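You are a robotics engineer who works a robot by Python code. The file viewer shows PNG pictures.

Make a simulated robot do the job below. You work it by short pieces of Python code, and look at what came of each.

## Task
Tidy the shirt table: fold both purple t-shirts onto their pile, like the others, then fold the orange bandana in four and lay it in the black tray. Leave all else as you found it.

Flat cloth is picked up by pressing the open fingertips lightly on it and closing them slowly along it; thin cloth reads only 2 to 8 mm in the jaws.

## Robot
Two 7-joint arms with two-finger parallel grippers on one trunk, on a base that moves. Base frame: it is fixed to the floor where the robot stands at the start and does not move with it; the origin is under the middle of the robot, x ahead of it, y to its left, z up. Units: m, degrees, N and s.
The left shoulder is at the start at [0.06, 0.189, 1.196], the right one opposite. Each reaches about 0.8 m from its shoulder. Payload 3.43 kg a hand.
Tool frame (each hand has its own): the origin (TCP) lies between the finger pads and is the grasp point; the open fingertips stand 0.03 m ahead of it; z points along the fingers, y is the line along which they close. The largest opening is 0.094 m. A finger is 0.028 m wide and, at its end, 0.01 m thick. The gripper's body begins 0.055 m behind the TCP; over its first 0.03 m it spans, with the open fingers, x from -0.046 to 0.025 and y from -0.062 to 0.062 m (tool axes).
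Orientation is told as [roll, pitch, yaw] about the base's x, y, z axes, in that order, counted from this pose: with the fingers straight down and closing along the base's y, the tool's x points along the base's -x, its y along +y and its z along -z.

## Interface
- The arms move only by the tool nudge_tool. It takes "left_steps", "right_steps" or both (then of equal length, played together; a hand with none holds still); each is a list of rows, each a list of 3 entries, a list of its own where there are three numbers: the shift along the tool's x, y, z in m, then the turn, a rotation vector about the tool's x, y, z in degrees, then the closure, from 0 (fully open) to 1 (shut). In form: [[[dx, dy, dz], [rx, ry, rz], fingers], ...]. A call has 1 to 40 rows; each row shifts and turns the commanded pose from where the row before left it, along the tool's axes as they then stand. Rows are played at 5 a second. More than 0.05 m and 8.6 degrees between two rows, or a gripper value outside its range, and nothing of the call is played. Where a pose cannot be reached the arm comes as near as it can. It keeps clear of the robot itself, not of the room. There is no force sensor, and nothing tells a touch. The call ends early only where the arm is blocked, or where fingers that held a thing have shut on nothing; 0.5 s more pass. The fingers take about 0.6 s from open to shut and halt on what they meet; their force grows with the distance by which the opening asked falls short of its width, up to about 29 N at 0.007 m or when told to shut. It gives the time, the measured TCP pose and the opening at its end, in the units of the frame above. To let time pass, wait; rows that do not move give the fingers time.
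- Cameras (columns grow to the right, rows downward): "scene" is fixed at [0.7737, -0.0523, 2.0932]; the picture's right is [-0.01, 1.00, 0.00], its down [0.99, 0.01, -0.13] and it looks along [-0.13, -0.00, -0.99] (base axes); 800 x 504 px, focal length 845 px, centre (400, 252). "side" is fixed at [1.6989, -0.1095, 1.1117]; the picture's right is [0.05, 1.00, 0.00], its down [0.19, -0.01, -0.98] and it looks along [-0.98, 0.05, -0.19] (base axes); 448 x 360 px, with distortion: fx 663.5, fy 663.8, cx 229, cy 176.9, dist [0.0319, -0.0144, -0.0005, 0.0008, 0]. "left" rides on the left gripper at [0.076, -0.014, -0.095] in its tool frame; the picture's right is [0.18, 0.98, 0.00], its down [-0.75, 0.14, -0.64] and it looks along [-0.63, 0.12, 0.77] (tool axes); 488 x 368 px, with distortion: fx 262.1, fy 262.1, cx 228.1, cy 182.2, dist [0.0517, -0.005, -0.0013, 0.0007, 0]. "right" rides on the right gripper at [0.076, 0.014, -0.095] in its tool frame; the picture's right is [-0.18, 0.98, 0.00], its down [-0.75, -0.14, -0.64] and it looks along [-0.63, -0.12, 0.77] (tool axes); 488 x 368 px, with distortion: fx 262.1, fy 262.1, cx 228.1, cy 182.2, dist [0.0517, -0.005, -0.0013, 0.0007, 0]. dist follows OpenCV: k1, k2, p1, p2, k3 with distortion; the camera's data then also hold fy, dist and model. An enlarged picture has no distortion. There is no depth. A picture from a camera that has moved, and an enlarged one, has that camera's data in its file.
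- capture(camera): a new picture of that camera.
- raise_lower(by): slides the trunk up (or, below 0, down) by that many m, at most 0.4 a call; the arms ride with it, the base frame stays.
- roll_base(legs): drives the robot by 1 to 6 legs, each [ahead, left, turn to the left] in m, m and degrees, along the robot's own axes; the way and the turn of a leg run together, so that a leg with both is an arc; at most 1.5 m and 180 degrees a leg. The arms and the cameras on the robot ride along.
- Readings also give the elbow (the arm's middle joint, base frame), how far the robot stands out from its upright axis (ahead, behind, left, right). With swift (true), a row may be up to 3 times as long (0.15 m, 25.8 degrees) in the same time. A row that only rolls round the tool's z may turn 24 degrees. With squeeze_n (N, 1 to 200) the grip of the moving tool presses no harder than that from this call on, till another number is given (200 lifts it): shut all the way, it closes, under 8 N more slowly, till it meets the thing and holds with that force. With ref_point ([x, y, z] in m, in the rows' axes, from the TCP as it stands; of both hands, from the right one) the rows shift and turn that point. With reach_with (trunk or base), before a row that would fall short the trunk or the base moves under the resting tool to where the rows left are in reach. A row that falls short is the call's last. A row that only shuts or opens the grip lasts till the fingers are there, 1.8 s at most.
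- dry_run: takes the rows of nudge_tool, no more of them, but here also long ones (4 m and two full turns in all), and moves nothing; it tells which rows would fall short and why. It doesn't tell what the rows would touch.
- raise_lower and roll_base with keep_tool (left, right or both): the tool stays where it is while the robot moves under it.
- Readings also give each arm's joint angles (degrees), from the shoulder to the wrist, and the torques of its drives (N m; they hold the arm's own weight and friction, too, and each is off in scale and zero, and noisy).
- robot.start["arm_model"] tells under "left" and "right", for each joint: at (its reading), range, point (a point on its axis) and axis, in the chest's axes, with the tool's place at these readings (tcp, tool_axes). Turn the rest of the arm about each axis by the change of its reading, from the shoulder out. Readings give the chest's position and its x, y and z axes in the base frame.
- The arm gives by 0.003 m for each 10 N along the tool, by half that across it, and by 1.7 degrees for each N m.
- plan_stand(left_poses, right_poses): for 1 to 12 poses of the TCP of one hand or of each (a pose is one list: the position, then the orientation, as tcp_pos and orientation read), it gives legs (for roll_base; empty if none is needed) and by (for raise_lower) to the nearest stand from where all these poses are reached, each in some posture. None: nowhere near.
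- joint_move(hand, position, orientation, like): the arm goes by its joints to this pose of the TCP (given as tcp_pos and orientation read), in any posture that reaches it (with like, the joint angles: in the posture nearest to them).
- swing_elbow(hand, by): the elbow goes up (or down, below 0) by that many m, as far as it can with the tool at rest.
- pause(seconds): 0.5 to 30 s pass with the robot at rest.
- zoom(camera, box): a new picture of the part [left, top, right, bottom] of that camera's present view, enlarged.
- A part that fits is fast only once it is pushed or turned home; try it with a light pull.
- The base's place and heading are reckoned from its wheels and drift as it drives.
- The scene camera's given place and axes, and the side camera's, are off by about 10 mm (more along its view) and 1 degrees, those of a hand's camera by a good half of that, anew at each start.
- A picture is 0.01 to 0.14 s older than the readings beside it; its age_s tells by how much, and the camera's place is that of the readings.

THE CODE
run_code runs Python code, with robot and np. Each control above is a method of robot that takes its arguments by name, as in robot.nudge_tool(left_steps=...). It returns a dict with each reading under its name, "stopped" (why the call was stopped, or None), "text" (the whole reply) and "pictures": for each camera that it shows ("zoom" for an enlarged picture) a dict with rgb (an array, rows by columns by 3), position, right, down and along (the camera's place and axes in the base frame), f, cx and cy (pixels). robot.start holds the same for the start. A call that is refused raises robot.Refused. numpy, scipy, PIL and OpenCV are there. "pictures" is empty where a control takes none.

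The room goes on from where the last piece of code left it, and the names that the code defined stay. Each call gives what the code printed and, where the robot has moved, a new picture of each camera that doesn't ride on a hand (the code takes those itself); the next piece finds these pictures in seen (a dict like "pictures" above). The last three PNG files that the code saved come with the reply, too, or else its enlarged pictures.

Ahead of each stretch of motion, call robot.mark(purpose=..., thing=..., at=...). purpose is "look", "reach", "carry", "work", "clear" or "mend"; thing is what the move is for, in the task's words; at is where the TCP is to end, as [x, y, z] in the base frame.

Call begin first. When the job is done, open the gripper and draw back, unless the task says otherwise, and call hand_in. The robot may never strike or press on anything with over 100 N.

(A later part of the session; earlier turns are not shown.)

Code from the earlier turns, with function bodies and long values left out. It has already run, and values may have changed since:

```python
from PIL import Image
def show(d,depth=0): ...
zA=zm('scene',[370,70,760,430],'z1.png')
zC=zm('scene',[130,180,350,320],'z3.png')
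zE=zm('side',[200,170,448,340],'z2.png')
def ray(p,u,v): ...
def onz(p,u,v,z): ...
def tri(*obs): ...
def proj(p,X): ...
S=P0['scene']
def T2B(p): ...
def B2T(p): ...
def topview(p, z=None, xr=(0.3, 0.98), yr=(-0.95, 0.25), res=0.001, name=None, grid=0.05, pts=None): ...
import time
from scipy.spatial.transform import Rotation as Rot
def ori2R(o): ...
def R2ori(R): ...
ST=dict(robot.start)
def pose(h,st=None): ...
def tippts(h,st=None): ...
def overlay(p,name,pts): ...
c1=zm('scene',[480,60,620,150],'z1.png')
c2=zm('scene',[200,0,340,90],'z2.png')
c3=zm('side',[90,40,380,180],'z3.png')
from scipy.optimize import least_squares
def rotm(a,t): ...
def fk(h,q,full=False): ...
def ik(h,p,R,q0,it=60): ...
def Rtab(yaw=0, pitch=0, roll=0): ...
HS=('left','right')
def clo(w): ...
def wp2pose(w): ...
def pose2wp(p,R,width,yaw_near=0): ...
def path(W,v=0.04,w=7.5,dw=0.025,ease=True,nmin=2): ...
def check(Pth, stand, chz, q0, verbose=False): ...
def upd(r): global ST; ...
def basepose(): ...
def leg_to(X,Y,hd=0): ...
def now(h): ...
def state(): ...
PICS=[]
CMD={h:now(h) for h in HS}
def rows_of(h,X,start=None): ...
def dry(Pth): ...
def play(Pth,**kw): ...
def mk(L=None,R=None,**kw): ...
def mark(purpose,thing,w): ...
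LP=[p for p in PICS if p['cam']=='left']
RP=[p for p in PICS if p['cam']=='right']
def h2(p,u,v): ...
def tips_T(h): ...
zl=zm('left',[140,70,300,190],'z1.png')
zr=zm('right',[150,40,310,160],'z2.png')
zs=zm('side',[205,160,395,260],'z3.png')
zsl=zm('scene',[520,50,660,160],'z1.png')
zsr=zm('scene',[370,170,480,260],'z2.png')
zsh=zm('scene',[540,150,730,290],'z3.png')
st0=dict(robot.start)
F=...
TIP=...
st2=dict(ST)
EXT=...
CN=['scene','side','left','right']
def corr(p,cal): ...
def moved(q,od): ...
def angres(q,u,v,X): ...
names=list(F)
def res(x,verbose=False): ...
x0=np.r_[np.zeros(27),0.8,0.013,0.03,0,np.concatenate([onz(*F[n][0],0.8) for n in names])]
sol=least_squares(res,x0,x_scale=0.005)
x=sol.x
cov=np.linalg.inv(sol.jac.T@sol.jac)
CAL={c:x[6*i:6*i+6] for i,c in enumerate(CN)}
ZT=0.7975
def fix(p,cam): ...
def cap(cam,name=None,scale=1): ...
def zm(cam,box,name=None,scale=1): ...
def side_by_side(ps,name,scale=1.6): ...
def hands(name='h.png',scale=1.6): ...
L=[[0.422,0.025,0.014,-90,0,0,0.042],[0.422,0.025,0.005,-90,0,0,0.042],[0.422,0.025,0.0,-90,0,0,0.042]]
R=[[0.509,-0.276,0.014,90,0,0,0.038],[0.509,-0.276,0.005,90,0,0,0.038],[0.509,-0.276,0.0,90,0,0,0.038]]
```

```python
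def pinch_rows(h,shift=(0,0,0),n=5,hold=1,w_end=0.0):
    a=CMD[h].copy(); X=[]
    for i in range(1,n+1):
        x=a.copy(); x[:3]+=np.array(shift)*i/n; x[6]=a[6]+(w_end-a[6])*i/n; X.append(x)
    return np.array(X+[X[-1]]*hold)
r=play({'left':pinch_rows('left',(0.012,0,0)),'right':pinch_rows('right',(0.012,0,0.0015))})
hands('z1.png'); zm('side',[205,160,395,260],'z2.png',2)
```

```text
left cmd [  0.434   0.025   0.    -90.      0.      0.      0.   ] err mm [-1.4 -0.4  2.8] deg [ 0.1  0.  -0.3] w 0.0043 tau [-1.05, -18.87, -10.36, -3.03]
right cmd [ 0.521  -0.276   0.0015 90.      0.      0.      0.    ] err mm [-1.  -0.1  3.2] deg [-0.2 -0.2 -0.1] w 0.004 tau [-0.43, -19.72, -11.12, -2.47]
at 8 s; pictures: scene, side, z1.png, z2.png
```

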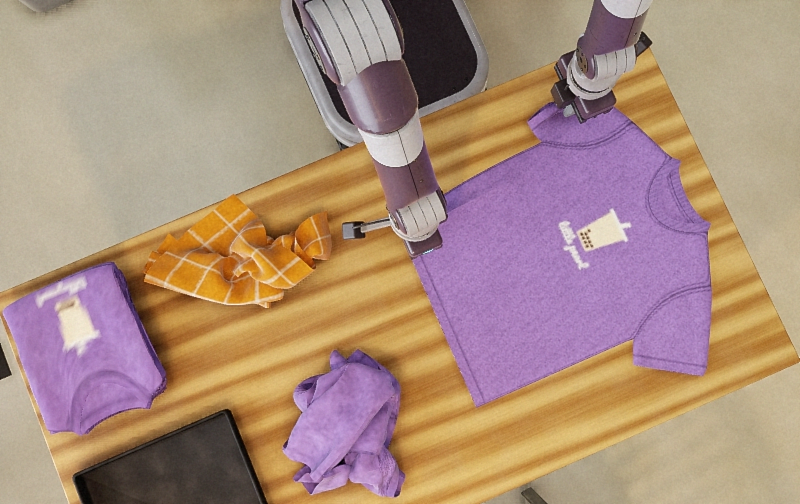

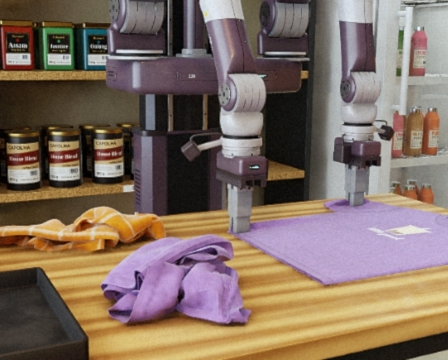

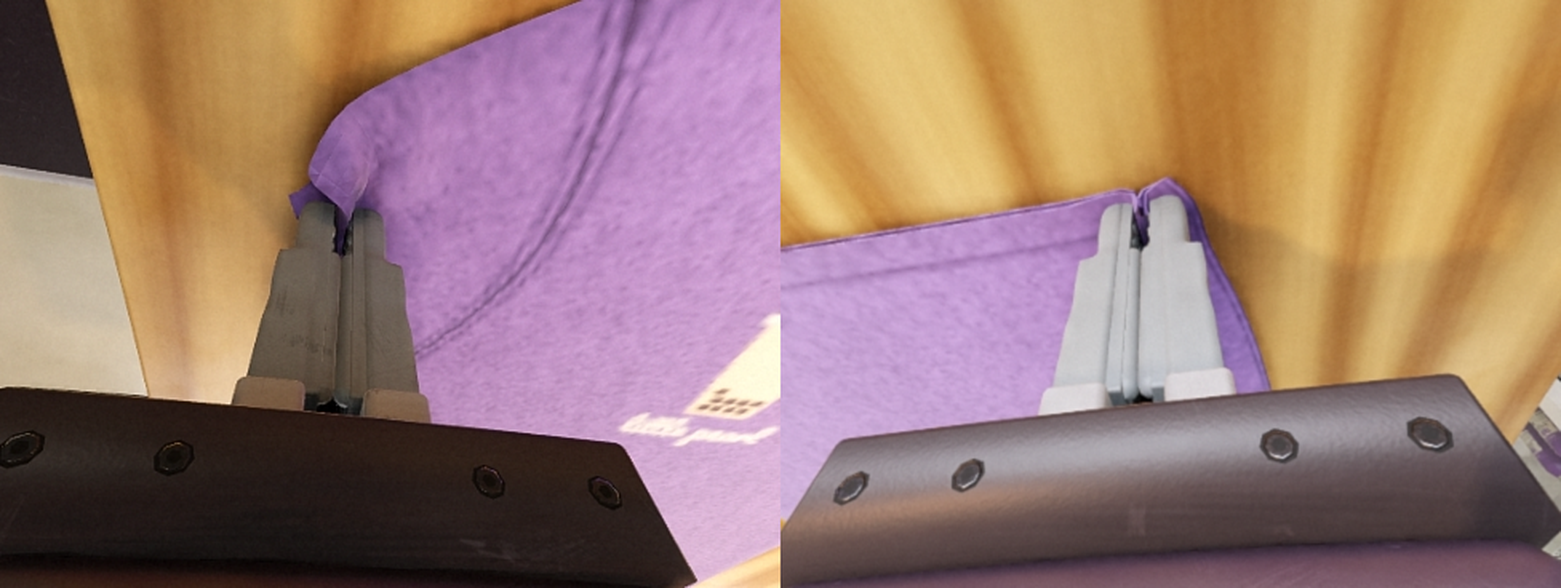

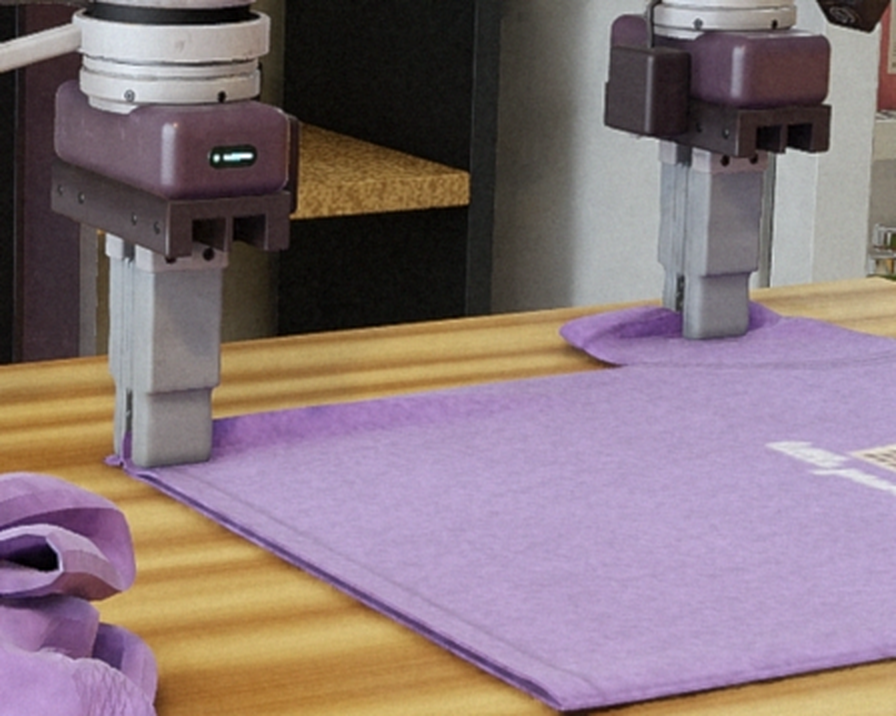

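```python
Pth=mk(L=[[0.445,0.025,0.07,-90,3,0,0],[0.42,0.025,0.25,-90,15,0,0],[0.355,0.025,0.485,-90,27,0,0]],
       R=[[0.495,-0.273,0.025,90,3,0,0],[0.425,-0.270,0.168,90,12,0,0],[0.355,-0.270,0.40,90,22,0,0]],v=0.04)
print(len(Pth['left'])); d=dry(Pth)
if 'every row' in d['text']:
    mark('work','flat purple t-shirt',Pth['left'][-1])
    r=play(Pth); hands('z1.png')
```

```text
14
DRY: every row is in reach
left cmd [  0.355   0.025   0.485 -90.     27.      0.      0.   ] err mm [-0.7 -0.5  0.7] deg [ 0.  -0.1  0.1] w 0.0042 tau [-1.31, -3.5, -7.8, -7.87]
right cmd [ 0.355 -0.27   0.4   90.    22.     0.     0.   ] err mm [-0.4 -0.2  0.8] deg [ 0.1 -0.1 -0.1] w 0.004 tau [-0.57, -4.9, -8.42, -4.56]
at 12 s; pictures: scene, side, z1.png
```

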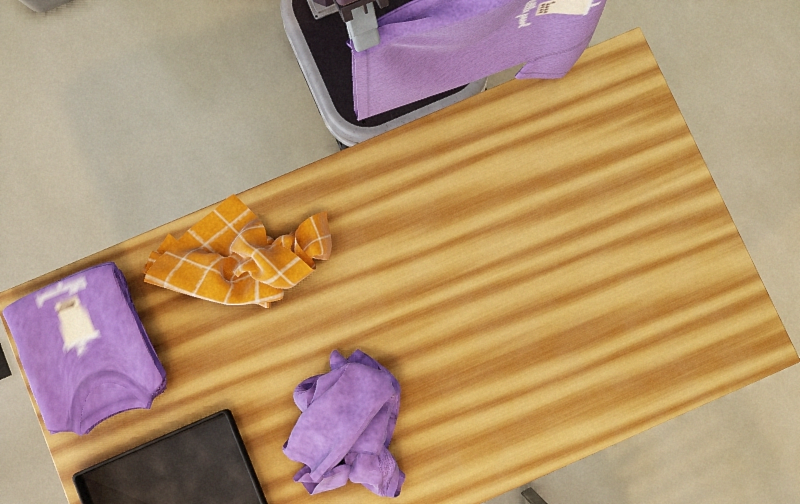

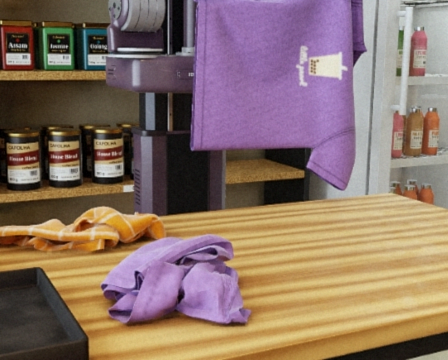

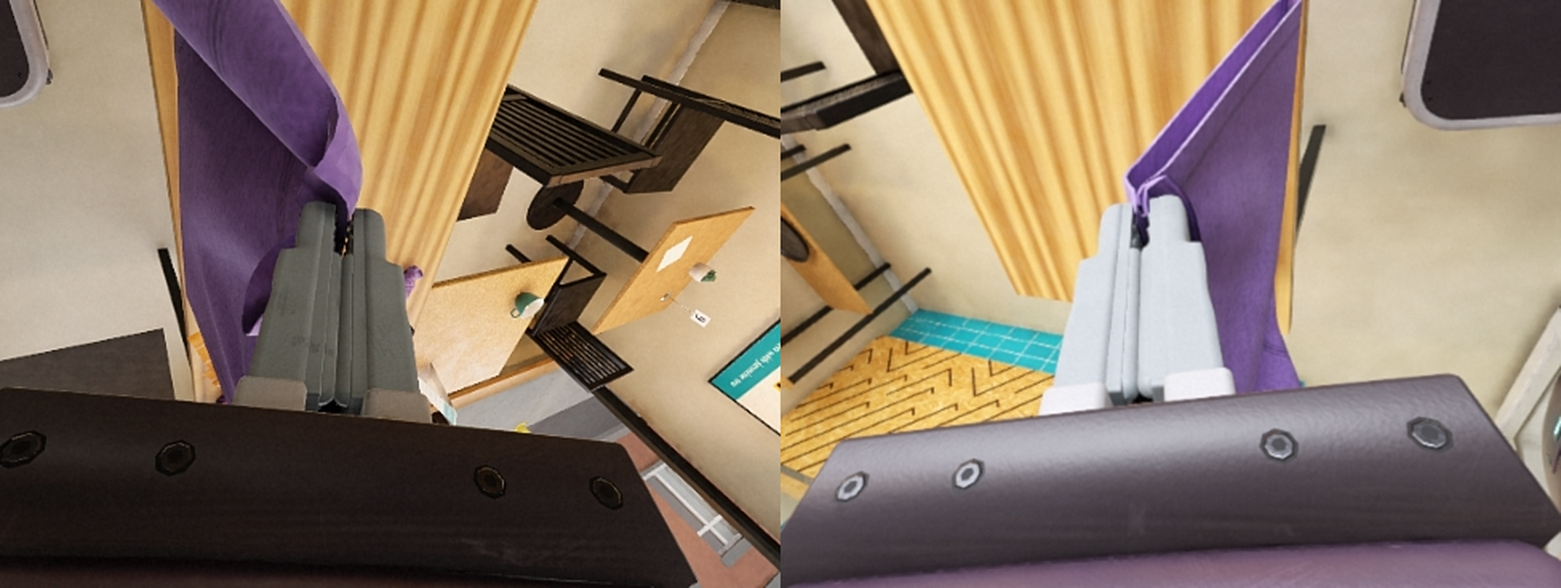

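```python
a=zm('side',[160,0,420,220],'z1.png',2); b=zm('scene',[300,0,640,140],'z2.png')
s=cap('side'); sc=cap('scene')
print(B2T(tri((s,344,190),(sc,563,78))[0]),B2T(tri((s,191,149),(sc,358,120))[0]))
```

```text
[0.3907 0.0295 0.8219] [ 0.355  -0.2955  0.9225]
at 14 s; pictures: z1.png, z2.png
```

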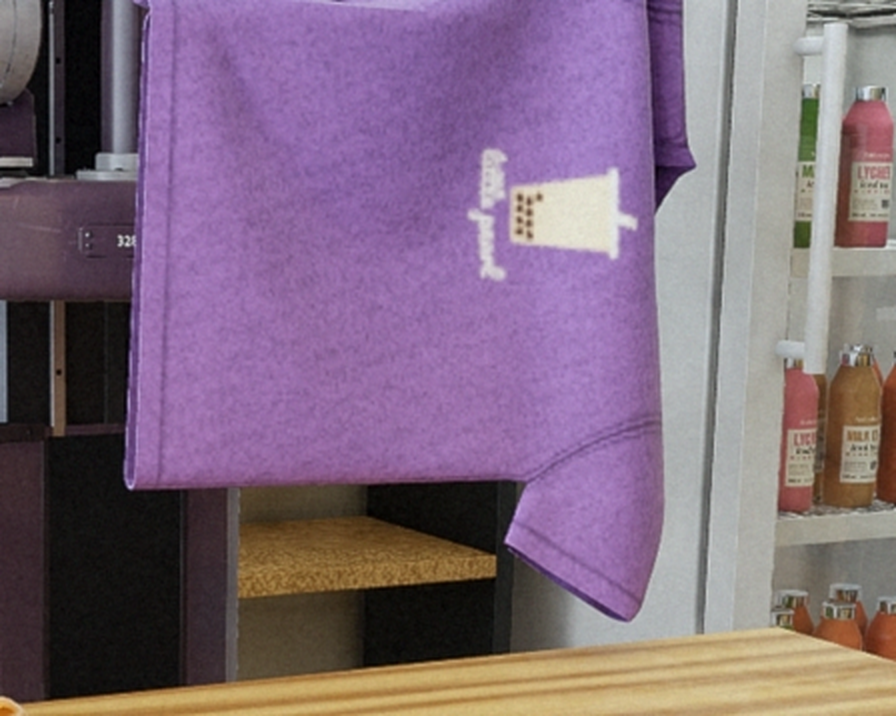

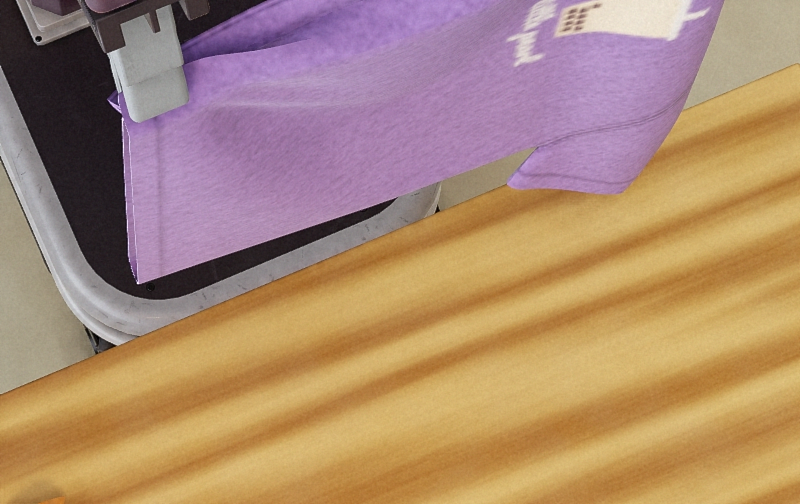

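```python
Lw=[[0.312,0.025,0.468,-90,22,0,0],[0.305,0.025,0.42,-90,18,0,0],[0.40,0.025,0.36,-90,18,0,0],[0.58,0.025,0.25,-90,24,0,0],[0.735,0.025,0.125,-90,32,0,0]]
Rw=[[0.312,-0.272,0.383,90,14,0,0],[0.305,-0.273,0.335,90,10,0,0],[0.39,-0.275,0.278,90,14,0,0],[0.555,-0.276,0.172,90,22,0,0],[0.70,-0.276,0.05,90,28,0,0]]
Pth=mk(L=Lw,R=Rw,v=0.035); print(len(Pth['left'])); d=dry(Pth)
o=check(Pth,basepose(),ST['chest position'][2],{h:ST[h+'_joint angles'] for h in HS}); print({h:np.round(o[h][0],4) for h in o})
```

```text
19
DRY: left hand would fall short: row 2 (row 2: joint 2, 6 at its end (1 is at the shoulder); short by 0.026 m and 4.0 degrees; another posture of the arm reaches the last pose; with reach_with the robot looks for a place from which the rows are in reach)
{'left': array([0.0046, 0.0097, 0.    , 0.    , 0.    , 0.    , 0.    , 0.    ,
       0.    , 0.    , 0.    , 0.    , 0.    , 0.    , 0.    , 0.0001,
       0.0001, 0.0001, 0.0001]), 'right': array([0.    , 0.    , 0.    , 0.    , 0.    , 0.    , 0.    , 0.    ,
       0.    , 0.    , 0.    , 0.    , 0.    , 0.    , 0.0001, 0.0001,
       0.0001, 0.0001, 0.    ])}
at 14 s; pictures: scene, side
```

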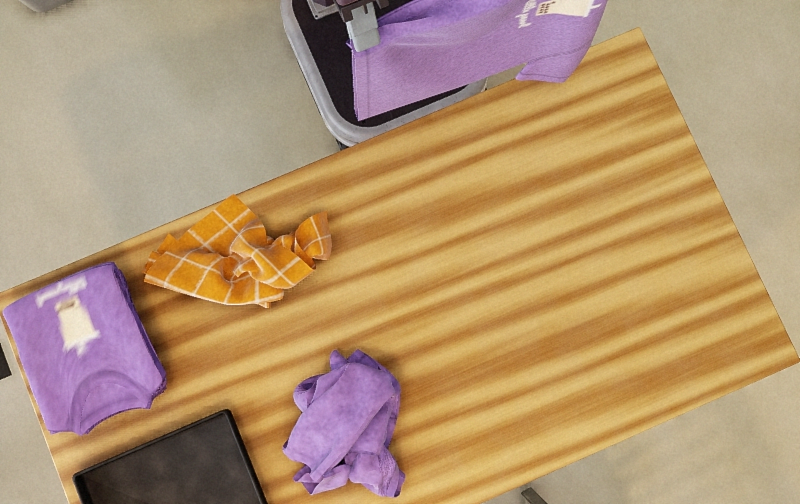

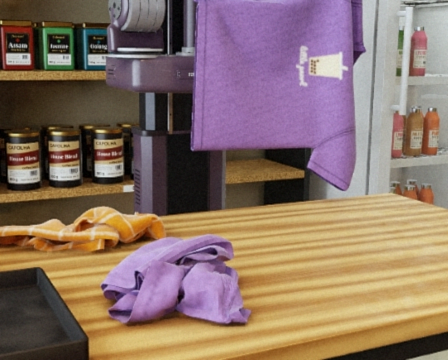

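```python
def purple(rgb):
    r,g,b=[rgb[...,i].astype(int) for i in range(3)]
    return (b>g+25)&(r>g+5)&(b>100)
for i in range(8):
    sc=cap('scene'); m=purple(sc['rgb']); m[:,:530]=0; m[:,600:]=0; m[110:]=0
    vs,us=np.nonzero(m); k=np.argmax(vs+0.4*us); print(B2T(onz(sc,us[k],vs[k],0.822)))
    time.sleep(0.2)
for xb_,pl_ in ((0.335,25),(0.33,22),(0.325,24),(0.325,27)):
    Lw=[[xb_+0.003,0.025,0.46,-90,pl_,0,0],[xb_-0.005,0.025,0.42,-90,pl_-4,0,0]]
    Rw=[[xb_,-0.272,0.375,90,16,0,0],[xb_-0.005,-0.273,0.335,90,12,0,0]]
    Pth=mk(L=Lw,R=Rw,v=0.035); d=dry(Pth)
```

```text
[0.3939 0.0247 0.822 ]
[0.3939 0.0247 0.822 ]
[0.3945 0.0261 0.822 ]
[0.3939 0.0247 0.822 ]
[0.3936 0.0282 0.822 ]
[0.3939 0.0247 0.822 ]
[0.3939 0.0247 0.822 ]
[0.3945 0.0261 0.822 ]
DRY: every row is in reach
DRY: every row is in reach
DRY: every row is in reach
DRY: every row is in reach
at 14 s; pictures: scene, side
```

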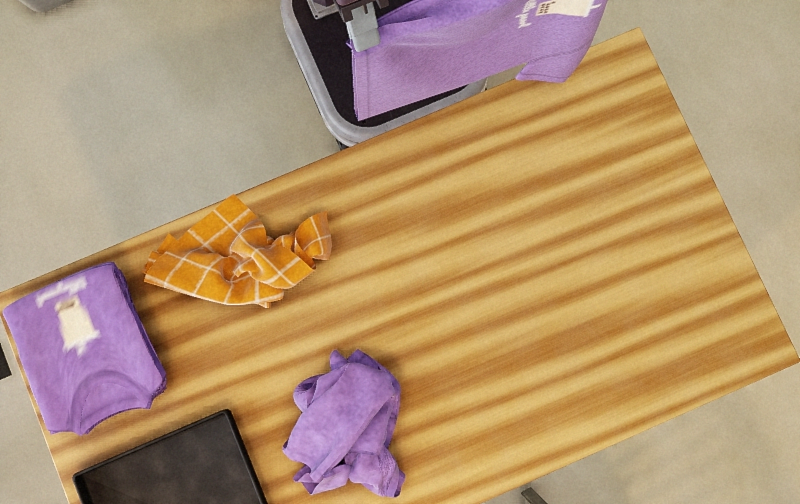

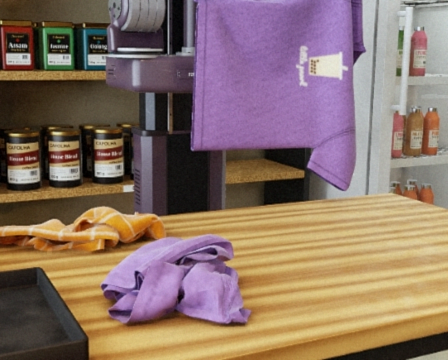

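```python
Lw=[[0.44,0.025,0.44,-90,27,0,0],[0.54,0.025,0.37,-90,27,0,0],[0.64,0.025,0.275,-90,29,0,0],[0.71,0.025,0.205,-90,32,0,0]]
Rw=[[0.44,-0.272,0.355,90,22,0,0],[0.535,-0.274,0.286,90,23,0,0],[0.625,-0.275,0.193,90,25,0,0],[0.688,-0.276,0.126,90,28,0,0]]
Pth=mk(L=Lw,R=Rw,v=0.046); print(len(Pth['left'])); d=dry(Pth)
def look(xr=(0.30,0.98),yr=(-0.65,0.25),name='top.png',res=0.001,z=None,pts=None):
    s=cap('scene'); topview(s,xr=xr,yr=yr,name=name,res=res,z=(ZT+0.003 if z is None else ZT+z),pts=pts); return s
if 'every row' in d['text']:
    mark('work','flat purple t-shirt',Pth['left'][-1])
    r=play(Pth); hands('z1.png'); look()
```

```text
11
DRY: every row is in reach
left cmd [  0.71    0.025   0.205 -90.     32.      0.      0.   ] err mm [-0.7 -0.8  0.5] deg [-0.1 -0.  -0.1] w 0.0042 tau [-0.89, -25.5, -16.13, -7.77]
right cmd [ 0.688 -0.276  0.126 90.    28.     0.     0.   ] err mm [-0.3 -0.8  0.5] deg [-0.   0.1 -0.1] w 0.004 tau [-0.34, -23.75, -15.72, -4.32]
at 18 s; pictures: scene, side, z1.png, top.png
```

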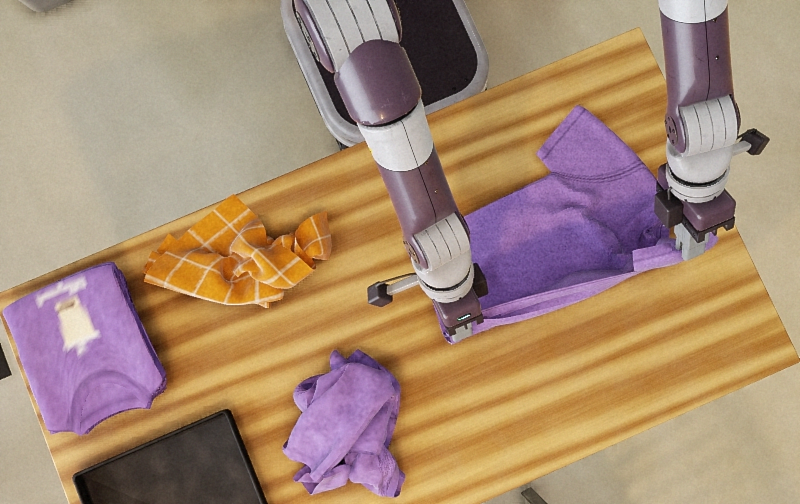

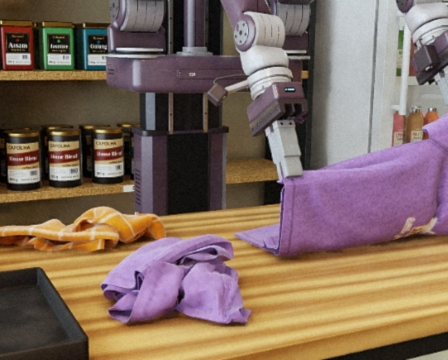

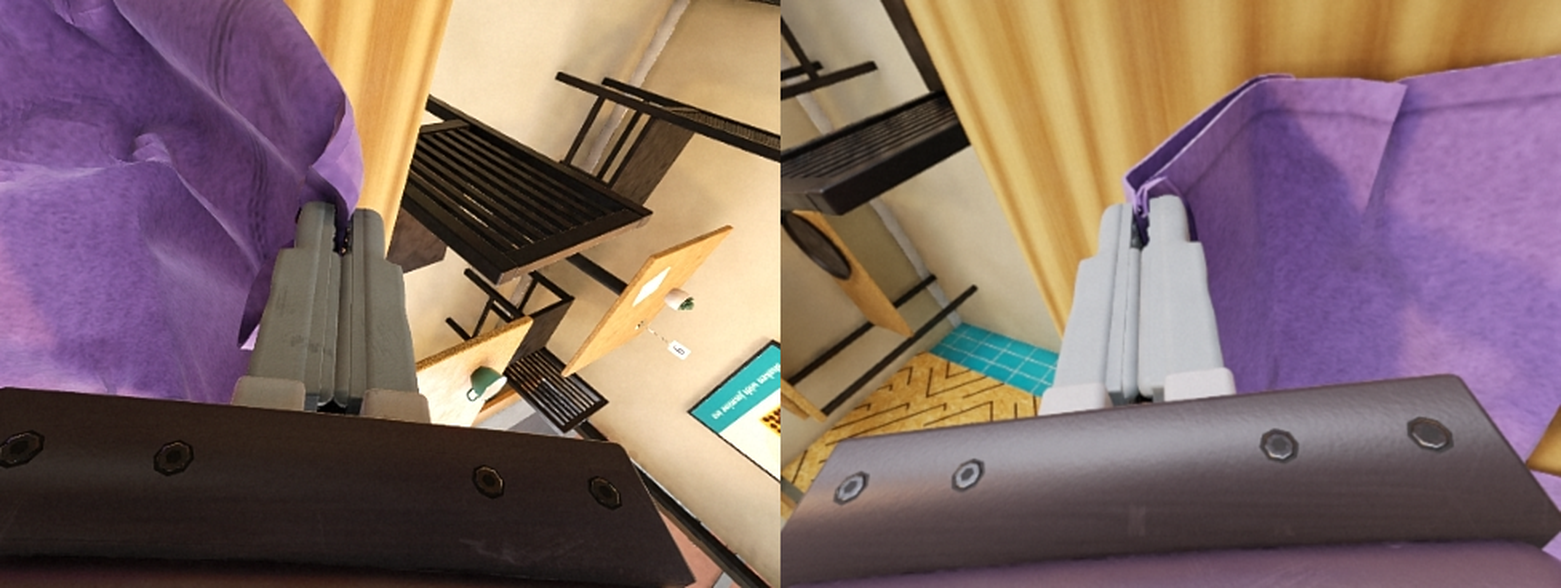

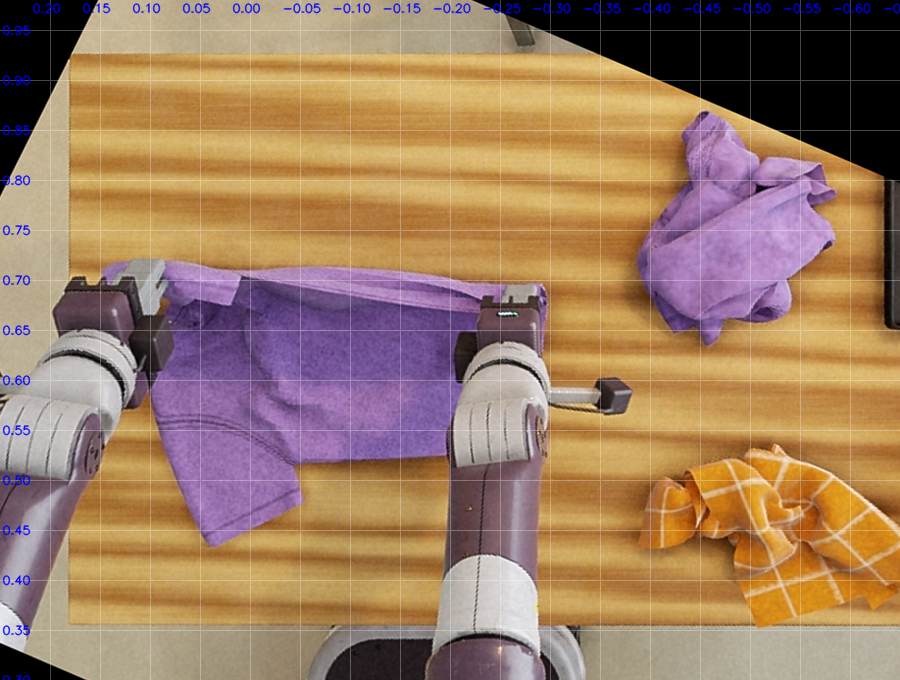

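```python
def resync():
    for h in HS:
        w=now(h); w[6]=CMD[h][6]; CMD[h]=w
mark('work','flat purple t-shirt',[0.86,0.025,0.06,-90,30,0,0])
lg=leg_to(0.20,-0.125); lg[2]=0.0; print(lg)
r=upd(robot.roll_base(legs=[lg],keep_tool='both')); state(); resync()
Lw=[[0.80,0.025,0.135,-90,28,0,0],[0.875,0.025,0.065,-90,25,0,0]]
Rw=[[0.758,-0.276,0.066,90,22,0,0],[0.805,-0.276,0.025,90,15,0,0]]
Pth=mk(L=Lw,R=Rw,v=0.04); print(len(Pth['left'])); d=dry(Pth)
if 'every row' in d['text'] and not r['stopped']:
    r=play(Pth); hands('z1.png'); look()
```

```text
[0.20142294268148836, -0.006467846491831142, 0.0]
t 22.2 base [ 0.203 -0.123  0.2  ] chest z 1.1966
left [  0.711    0.0217   0.2053 -90.1182  32.2003   0.137    0.0042] q [-7.8, -3.3, 62.5, 86.7, -63.1, 4.7, -20.7] tau [-1.04, -13.07, -14.44, -5.63, -0.07, -0.14, -0.04]
right [ 0.6884 -0.2789  0.126  89.6609 27.7996 -0.1582  0.004 ] q [-6.1, -4.5, 84.8, 69.3, -48.4, 4.0, -36.0] tau [-0.81, -11.81, -14.56, -3.47, -0.09, -0.13, -0.14]
7
DRY: every row is in reach
left cmd [  0.875   0.025   0.065 -90.     25.      0.      0.   ] err mm [-0.7  0.3  0.5] deg [-0.1  0.3  0.1] w 0.0042 tau [-0.95, -26.45, -14.72, -6.4]
right cmd [ 0.805 -0.276  0.025 90.    15.     0.     0.   ] err mm [-0.9  0.2 -0.2] deg [-0.1 -0.  -0.1] w 0.004 tau [-0.09, -22.55, -14.02, -3.27]
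at 25 s; pictures: scene, side, z1.png, top.png
```

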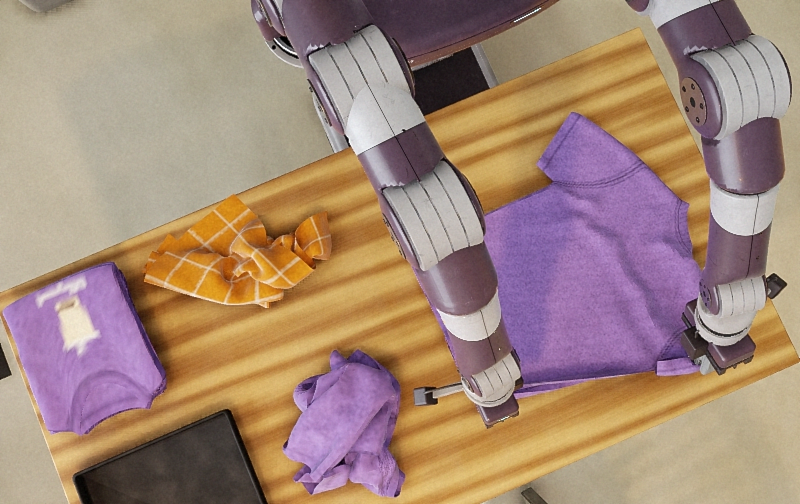

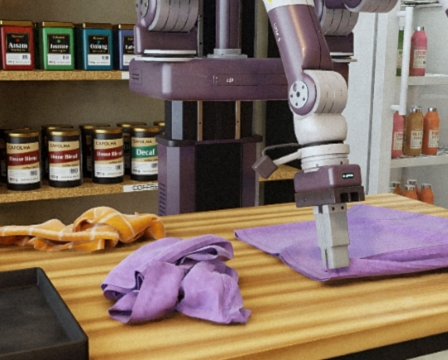

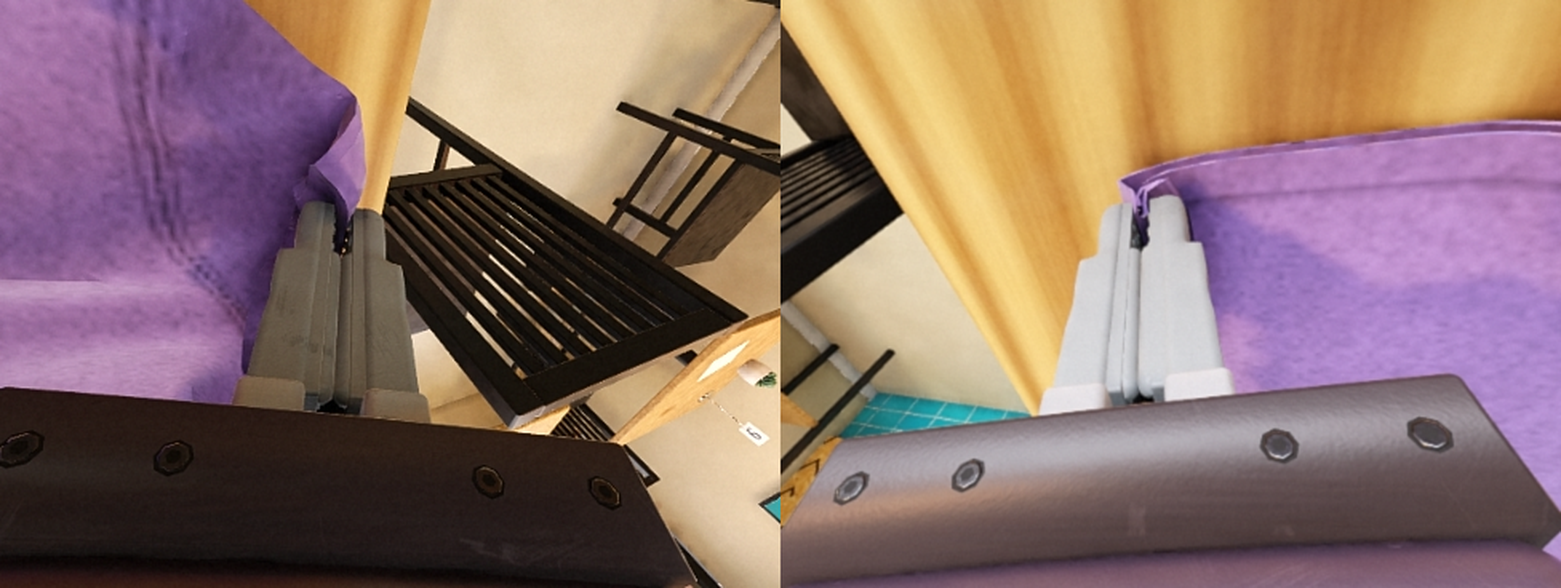

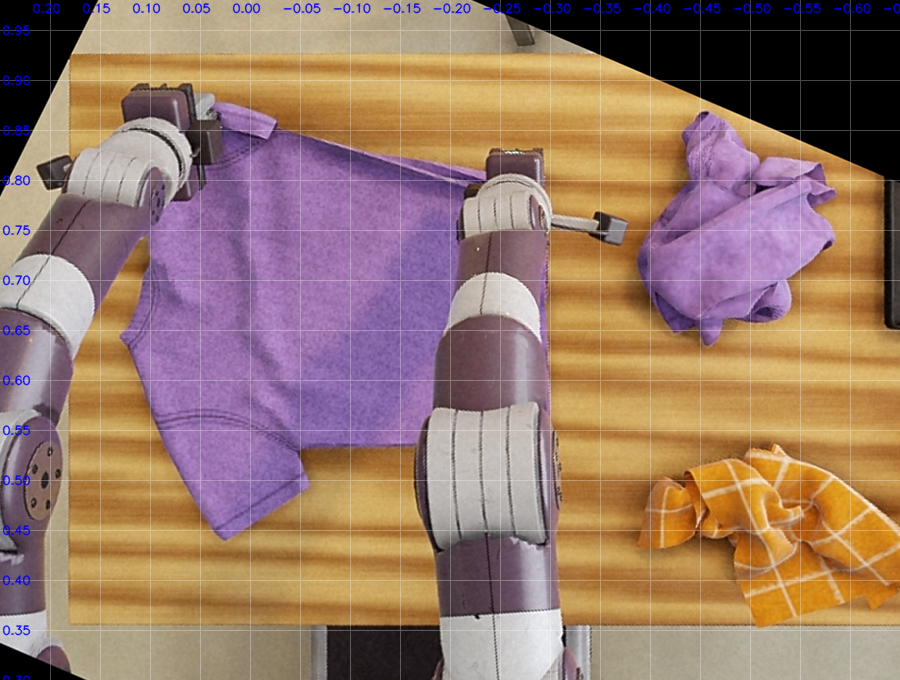

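```python
Lw=[[0.80,0.028,0.135,-90,22,0,0],[0.715,0.03,0.10,-90,14,0,0],[0.684,0.03,0.045,-90,5,0,0],[0.682,0.03,0.014,-90,0,0,0]]
Rw=[[0.78,-0.276,0.062,90,15,0,0],[0.752,-0.276,0.055,90,12,0,0],[0.755,-0.276,0.028,90,5,0,0],[0.763,-0.276,0.013,90,0,0,0]]
Pth=mk(L=Lw,R=Rw,v=0.03); print(len(Pth['left'])); d=dry(Pth)
if 'every row' in d['text']:
    mark('work','flat purple t-shirt',Pth['left'][-1])
    r=play(Pth); hands('z1.png'); look(); zm('side',[200,170,448,340],'z2.png',2)
```

```text
11
DRY: every row is in reach
left cmd [  0.682   0.03    0.014 -90.     -0.      0.      0.   ] err mm [-0.8  0.5  0.1] deg [-0.1 -0.2 -0.1] w 0.004 tau [-1.02, -22.01, -11.4, -3.39]
right cmd [ 0.763 -0.276  0.013 90.    -0.     0.     0.   ] err mm [-1.3  0.   0.3] deg [0.  0.2 0.1] w 0.004 tau [-0.45, -23.15, -12.83, -2.81]
at 28 s; pictures: scene, side, z1.png, top.png, z2.png
```

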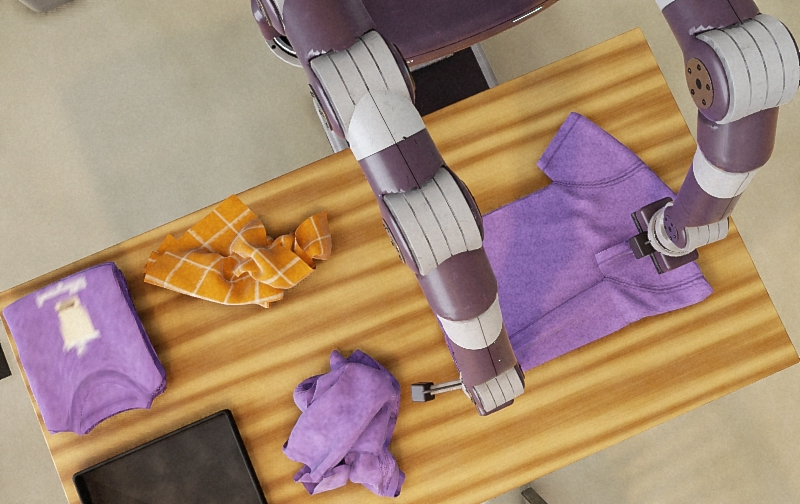

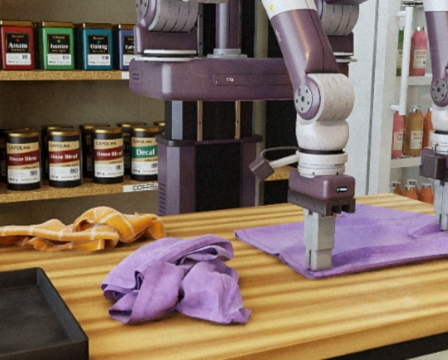

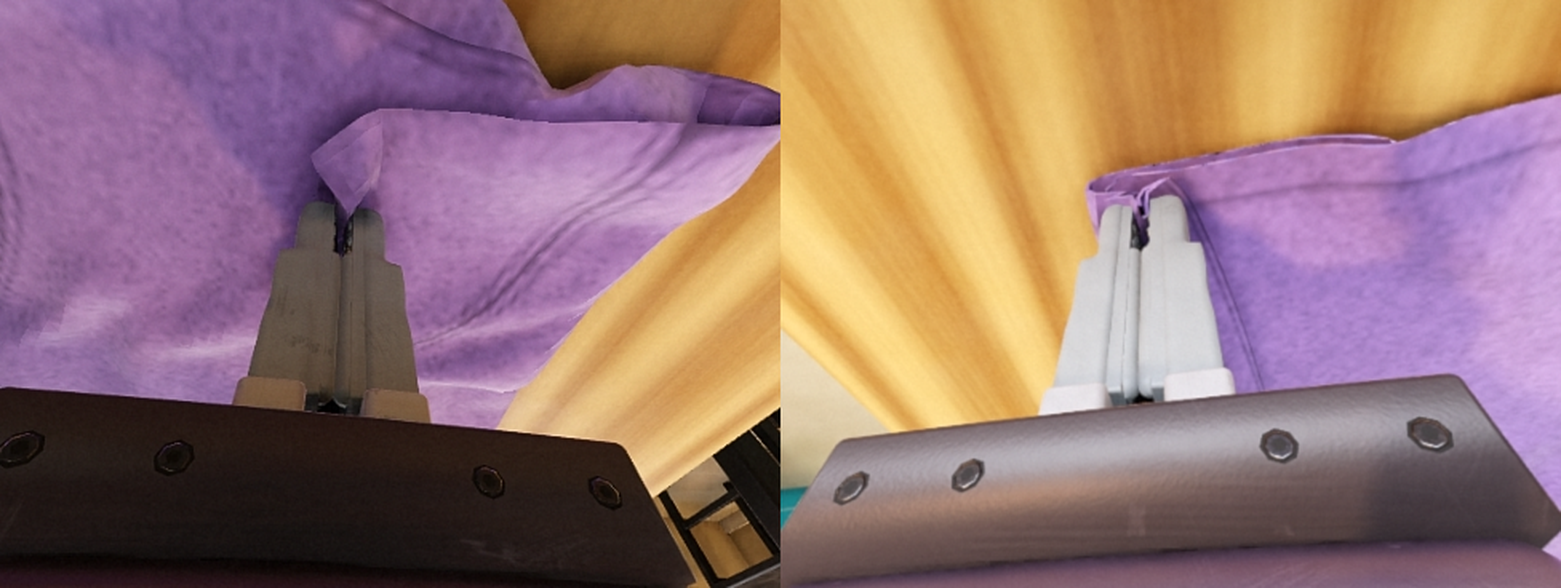

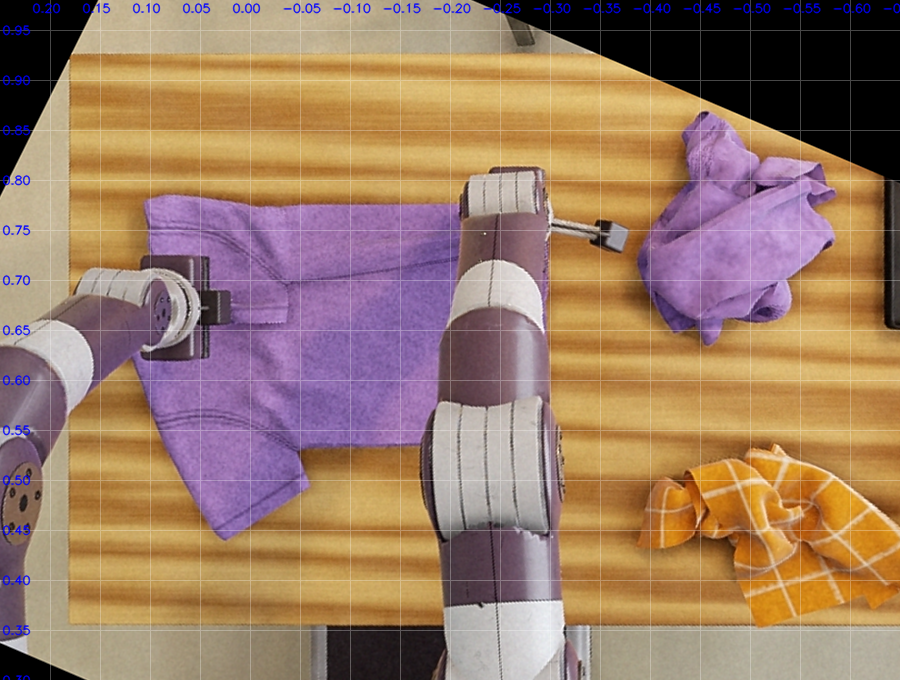

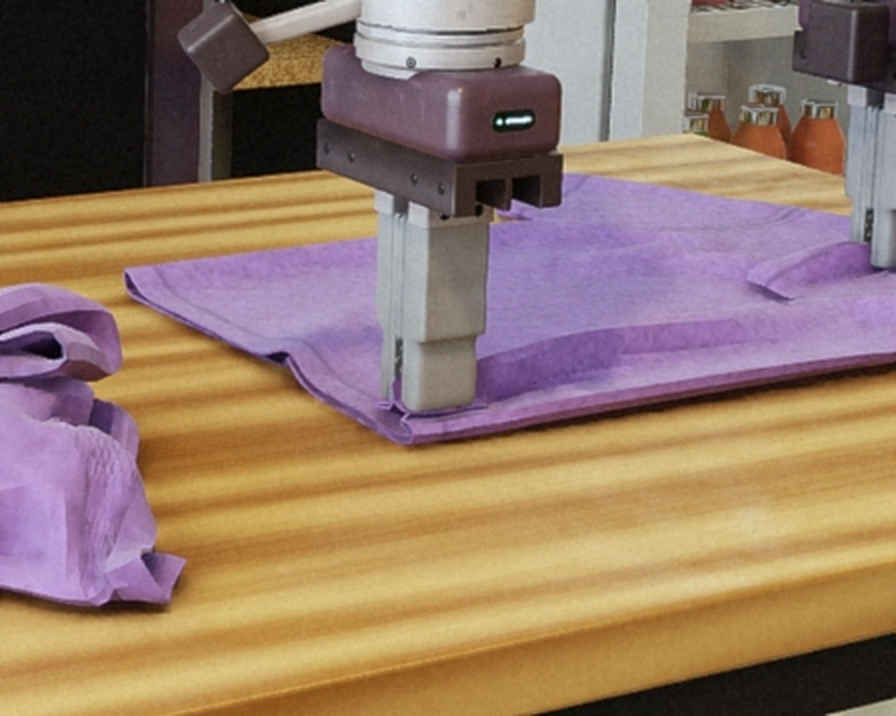

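```python
mark('clear','flat purple t-shirt',[0.60,0.03,0.07,-90,0,0,0.05])
A={'left':pinch_rows('left',(-0.022,0,-0.002),n=3,hold=1,w_end=0.052),'right':pinch_rows('right',(-0.017,0,-0.002),n=3,hold=1,w_end=0.046)}
def chain(A,L=None,R=None,**kw):
    W={}
    if L is not None: W['left']=[A['left'][-1]]+[np.array(x,float) for x in L]
    if R is not None: W['right']=[A['right'][-1]]+[np.array(x,float) for x in R]
    B=path(W,**kw); return {h:np.vstack([A[h],B[h]]) for h in A}
Pth=chain(A,L=[[0.645,0.03,0.05,-90,0,0,0.052],[0.56,0.025,0.075,-90,0,0,0.045],[0.49,0.02,0.06,-90,0,0,0.04]],
            R=[[0.735,-0.276,0.05,90,0,0,0.046],[0.64,-0.278,0.075,90,0,0,0.04],[0.565,-0.28,0.06,90,0,0,0.034]],v=0.04)
d=dry(Pth)
if 'every row' in d['text']:
    r=play(Pth); hands('z1.png'); look(); zm('side',[200,170,448,340],'z2.png',2)
```

```text
DRY: every row is in reach
left cmd [  0.49   0.02   0.06 -90.     0.     0.     0.04] err mm [-0.5  0.1 -0.1] deg [-0.1  0.2  0.1] w 0.04 tau [-0.82, -15.22, -7.73, -0.42]
right cmd [ 0.565 -0.28   0.06  90.     0.     0.     0.034] err mm [-1.1  0.   0. ] deg [ 0.   0.1 -0. ] w 0.035 tau [-0.47, -16.4, -9.85, -0.81]
at 30 s; pictures: scene, side, z1.png, top.png, z2.png
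```

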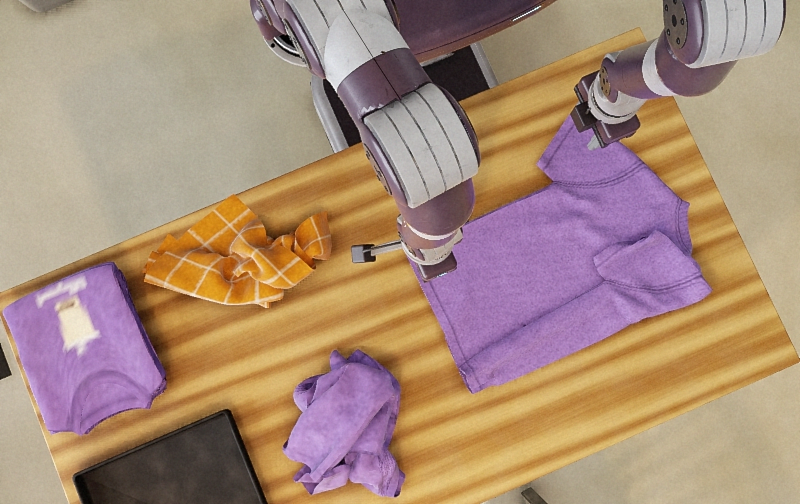

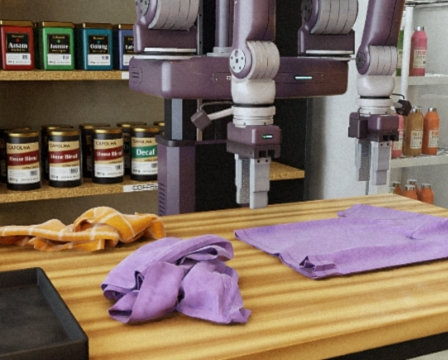

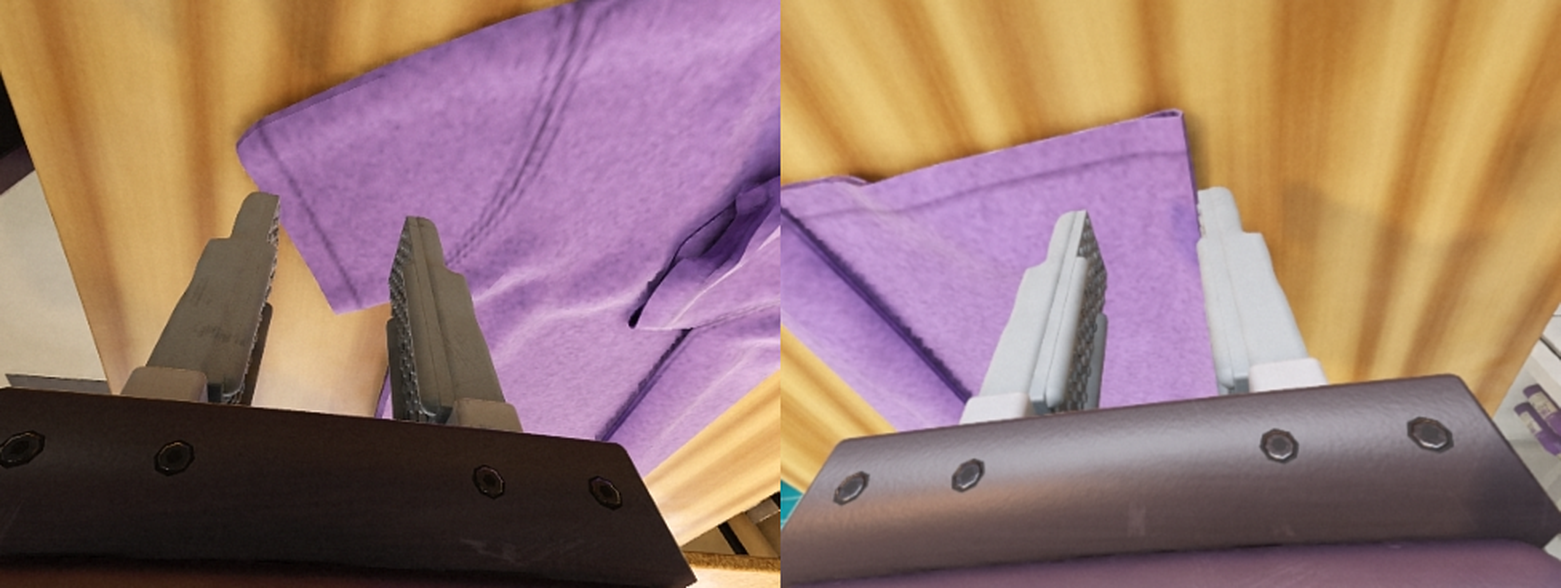

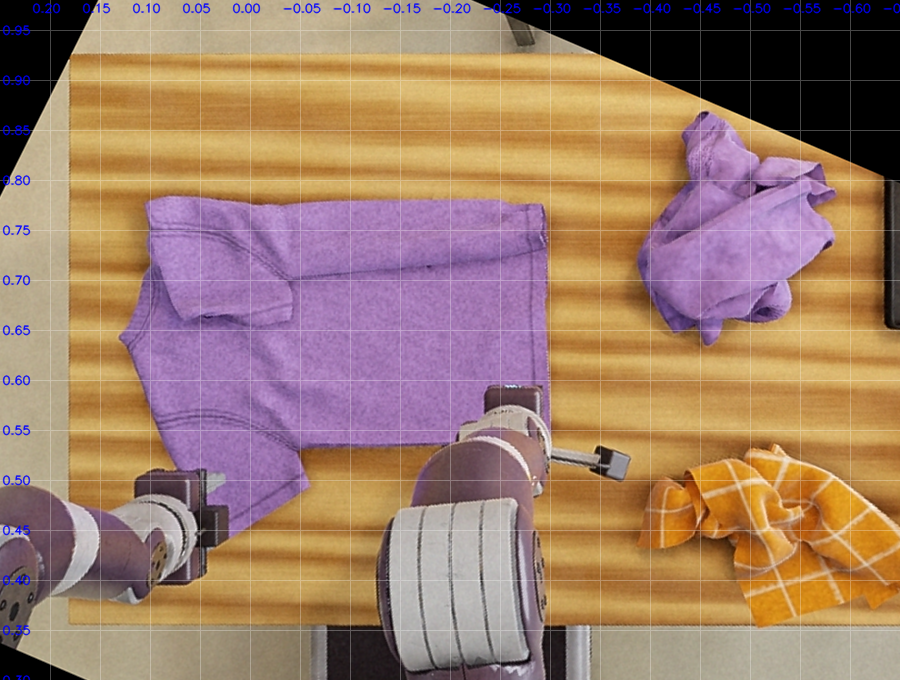

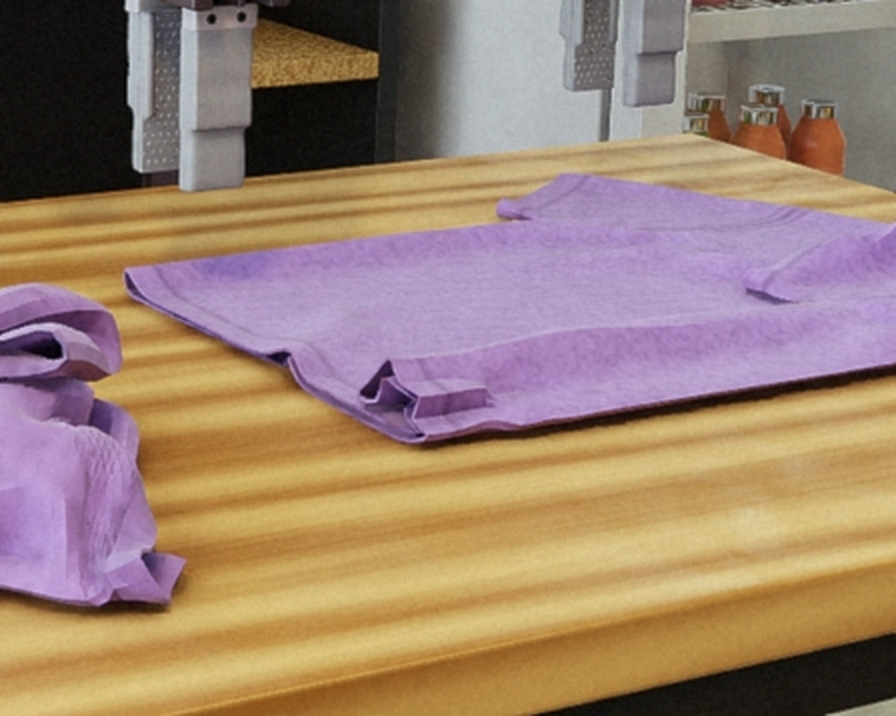

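```python
a=zm('scene',[580,180,730,320],'z1.png'); b=zm('scene',[420,300,540,410],'z2.png')
topview(cap('right'),xr=(0.48,0.8),yr=(-0.36,-0.15),res=0.0005,name='z3.png',pts=tips_T('right'),z=ZT+0.005)
```

```text
at 30 s; pictures: z1.png, z2.png, z3.png
```

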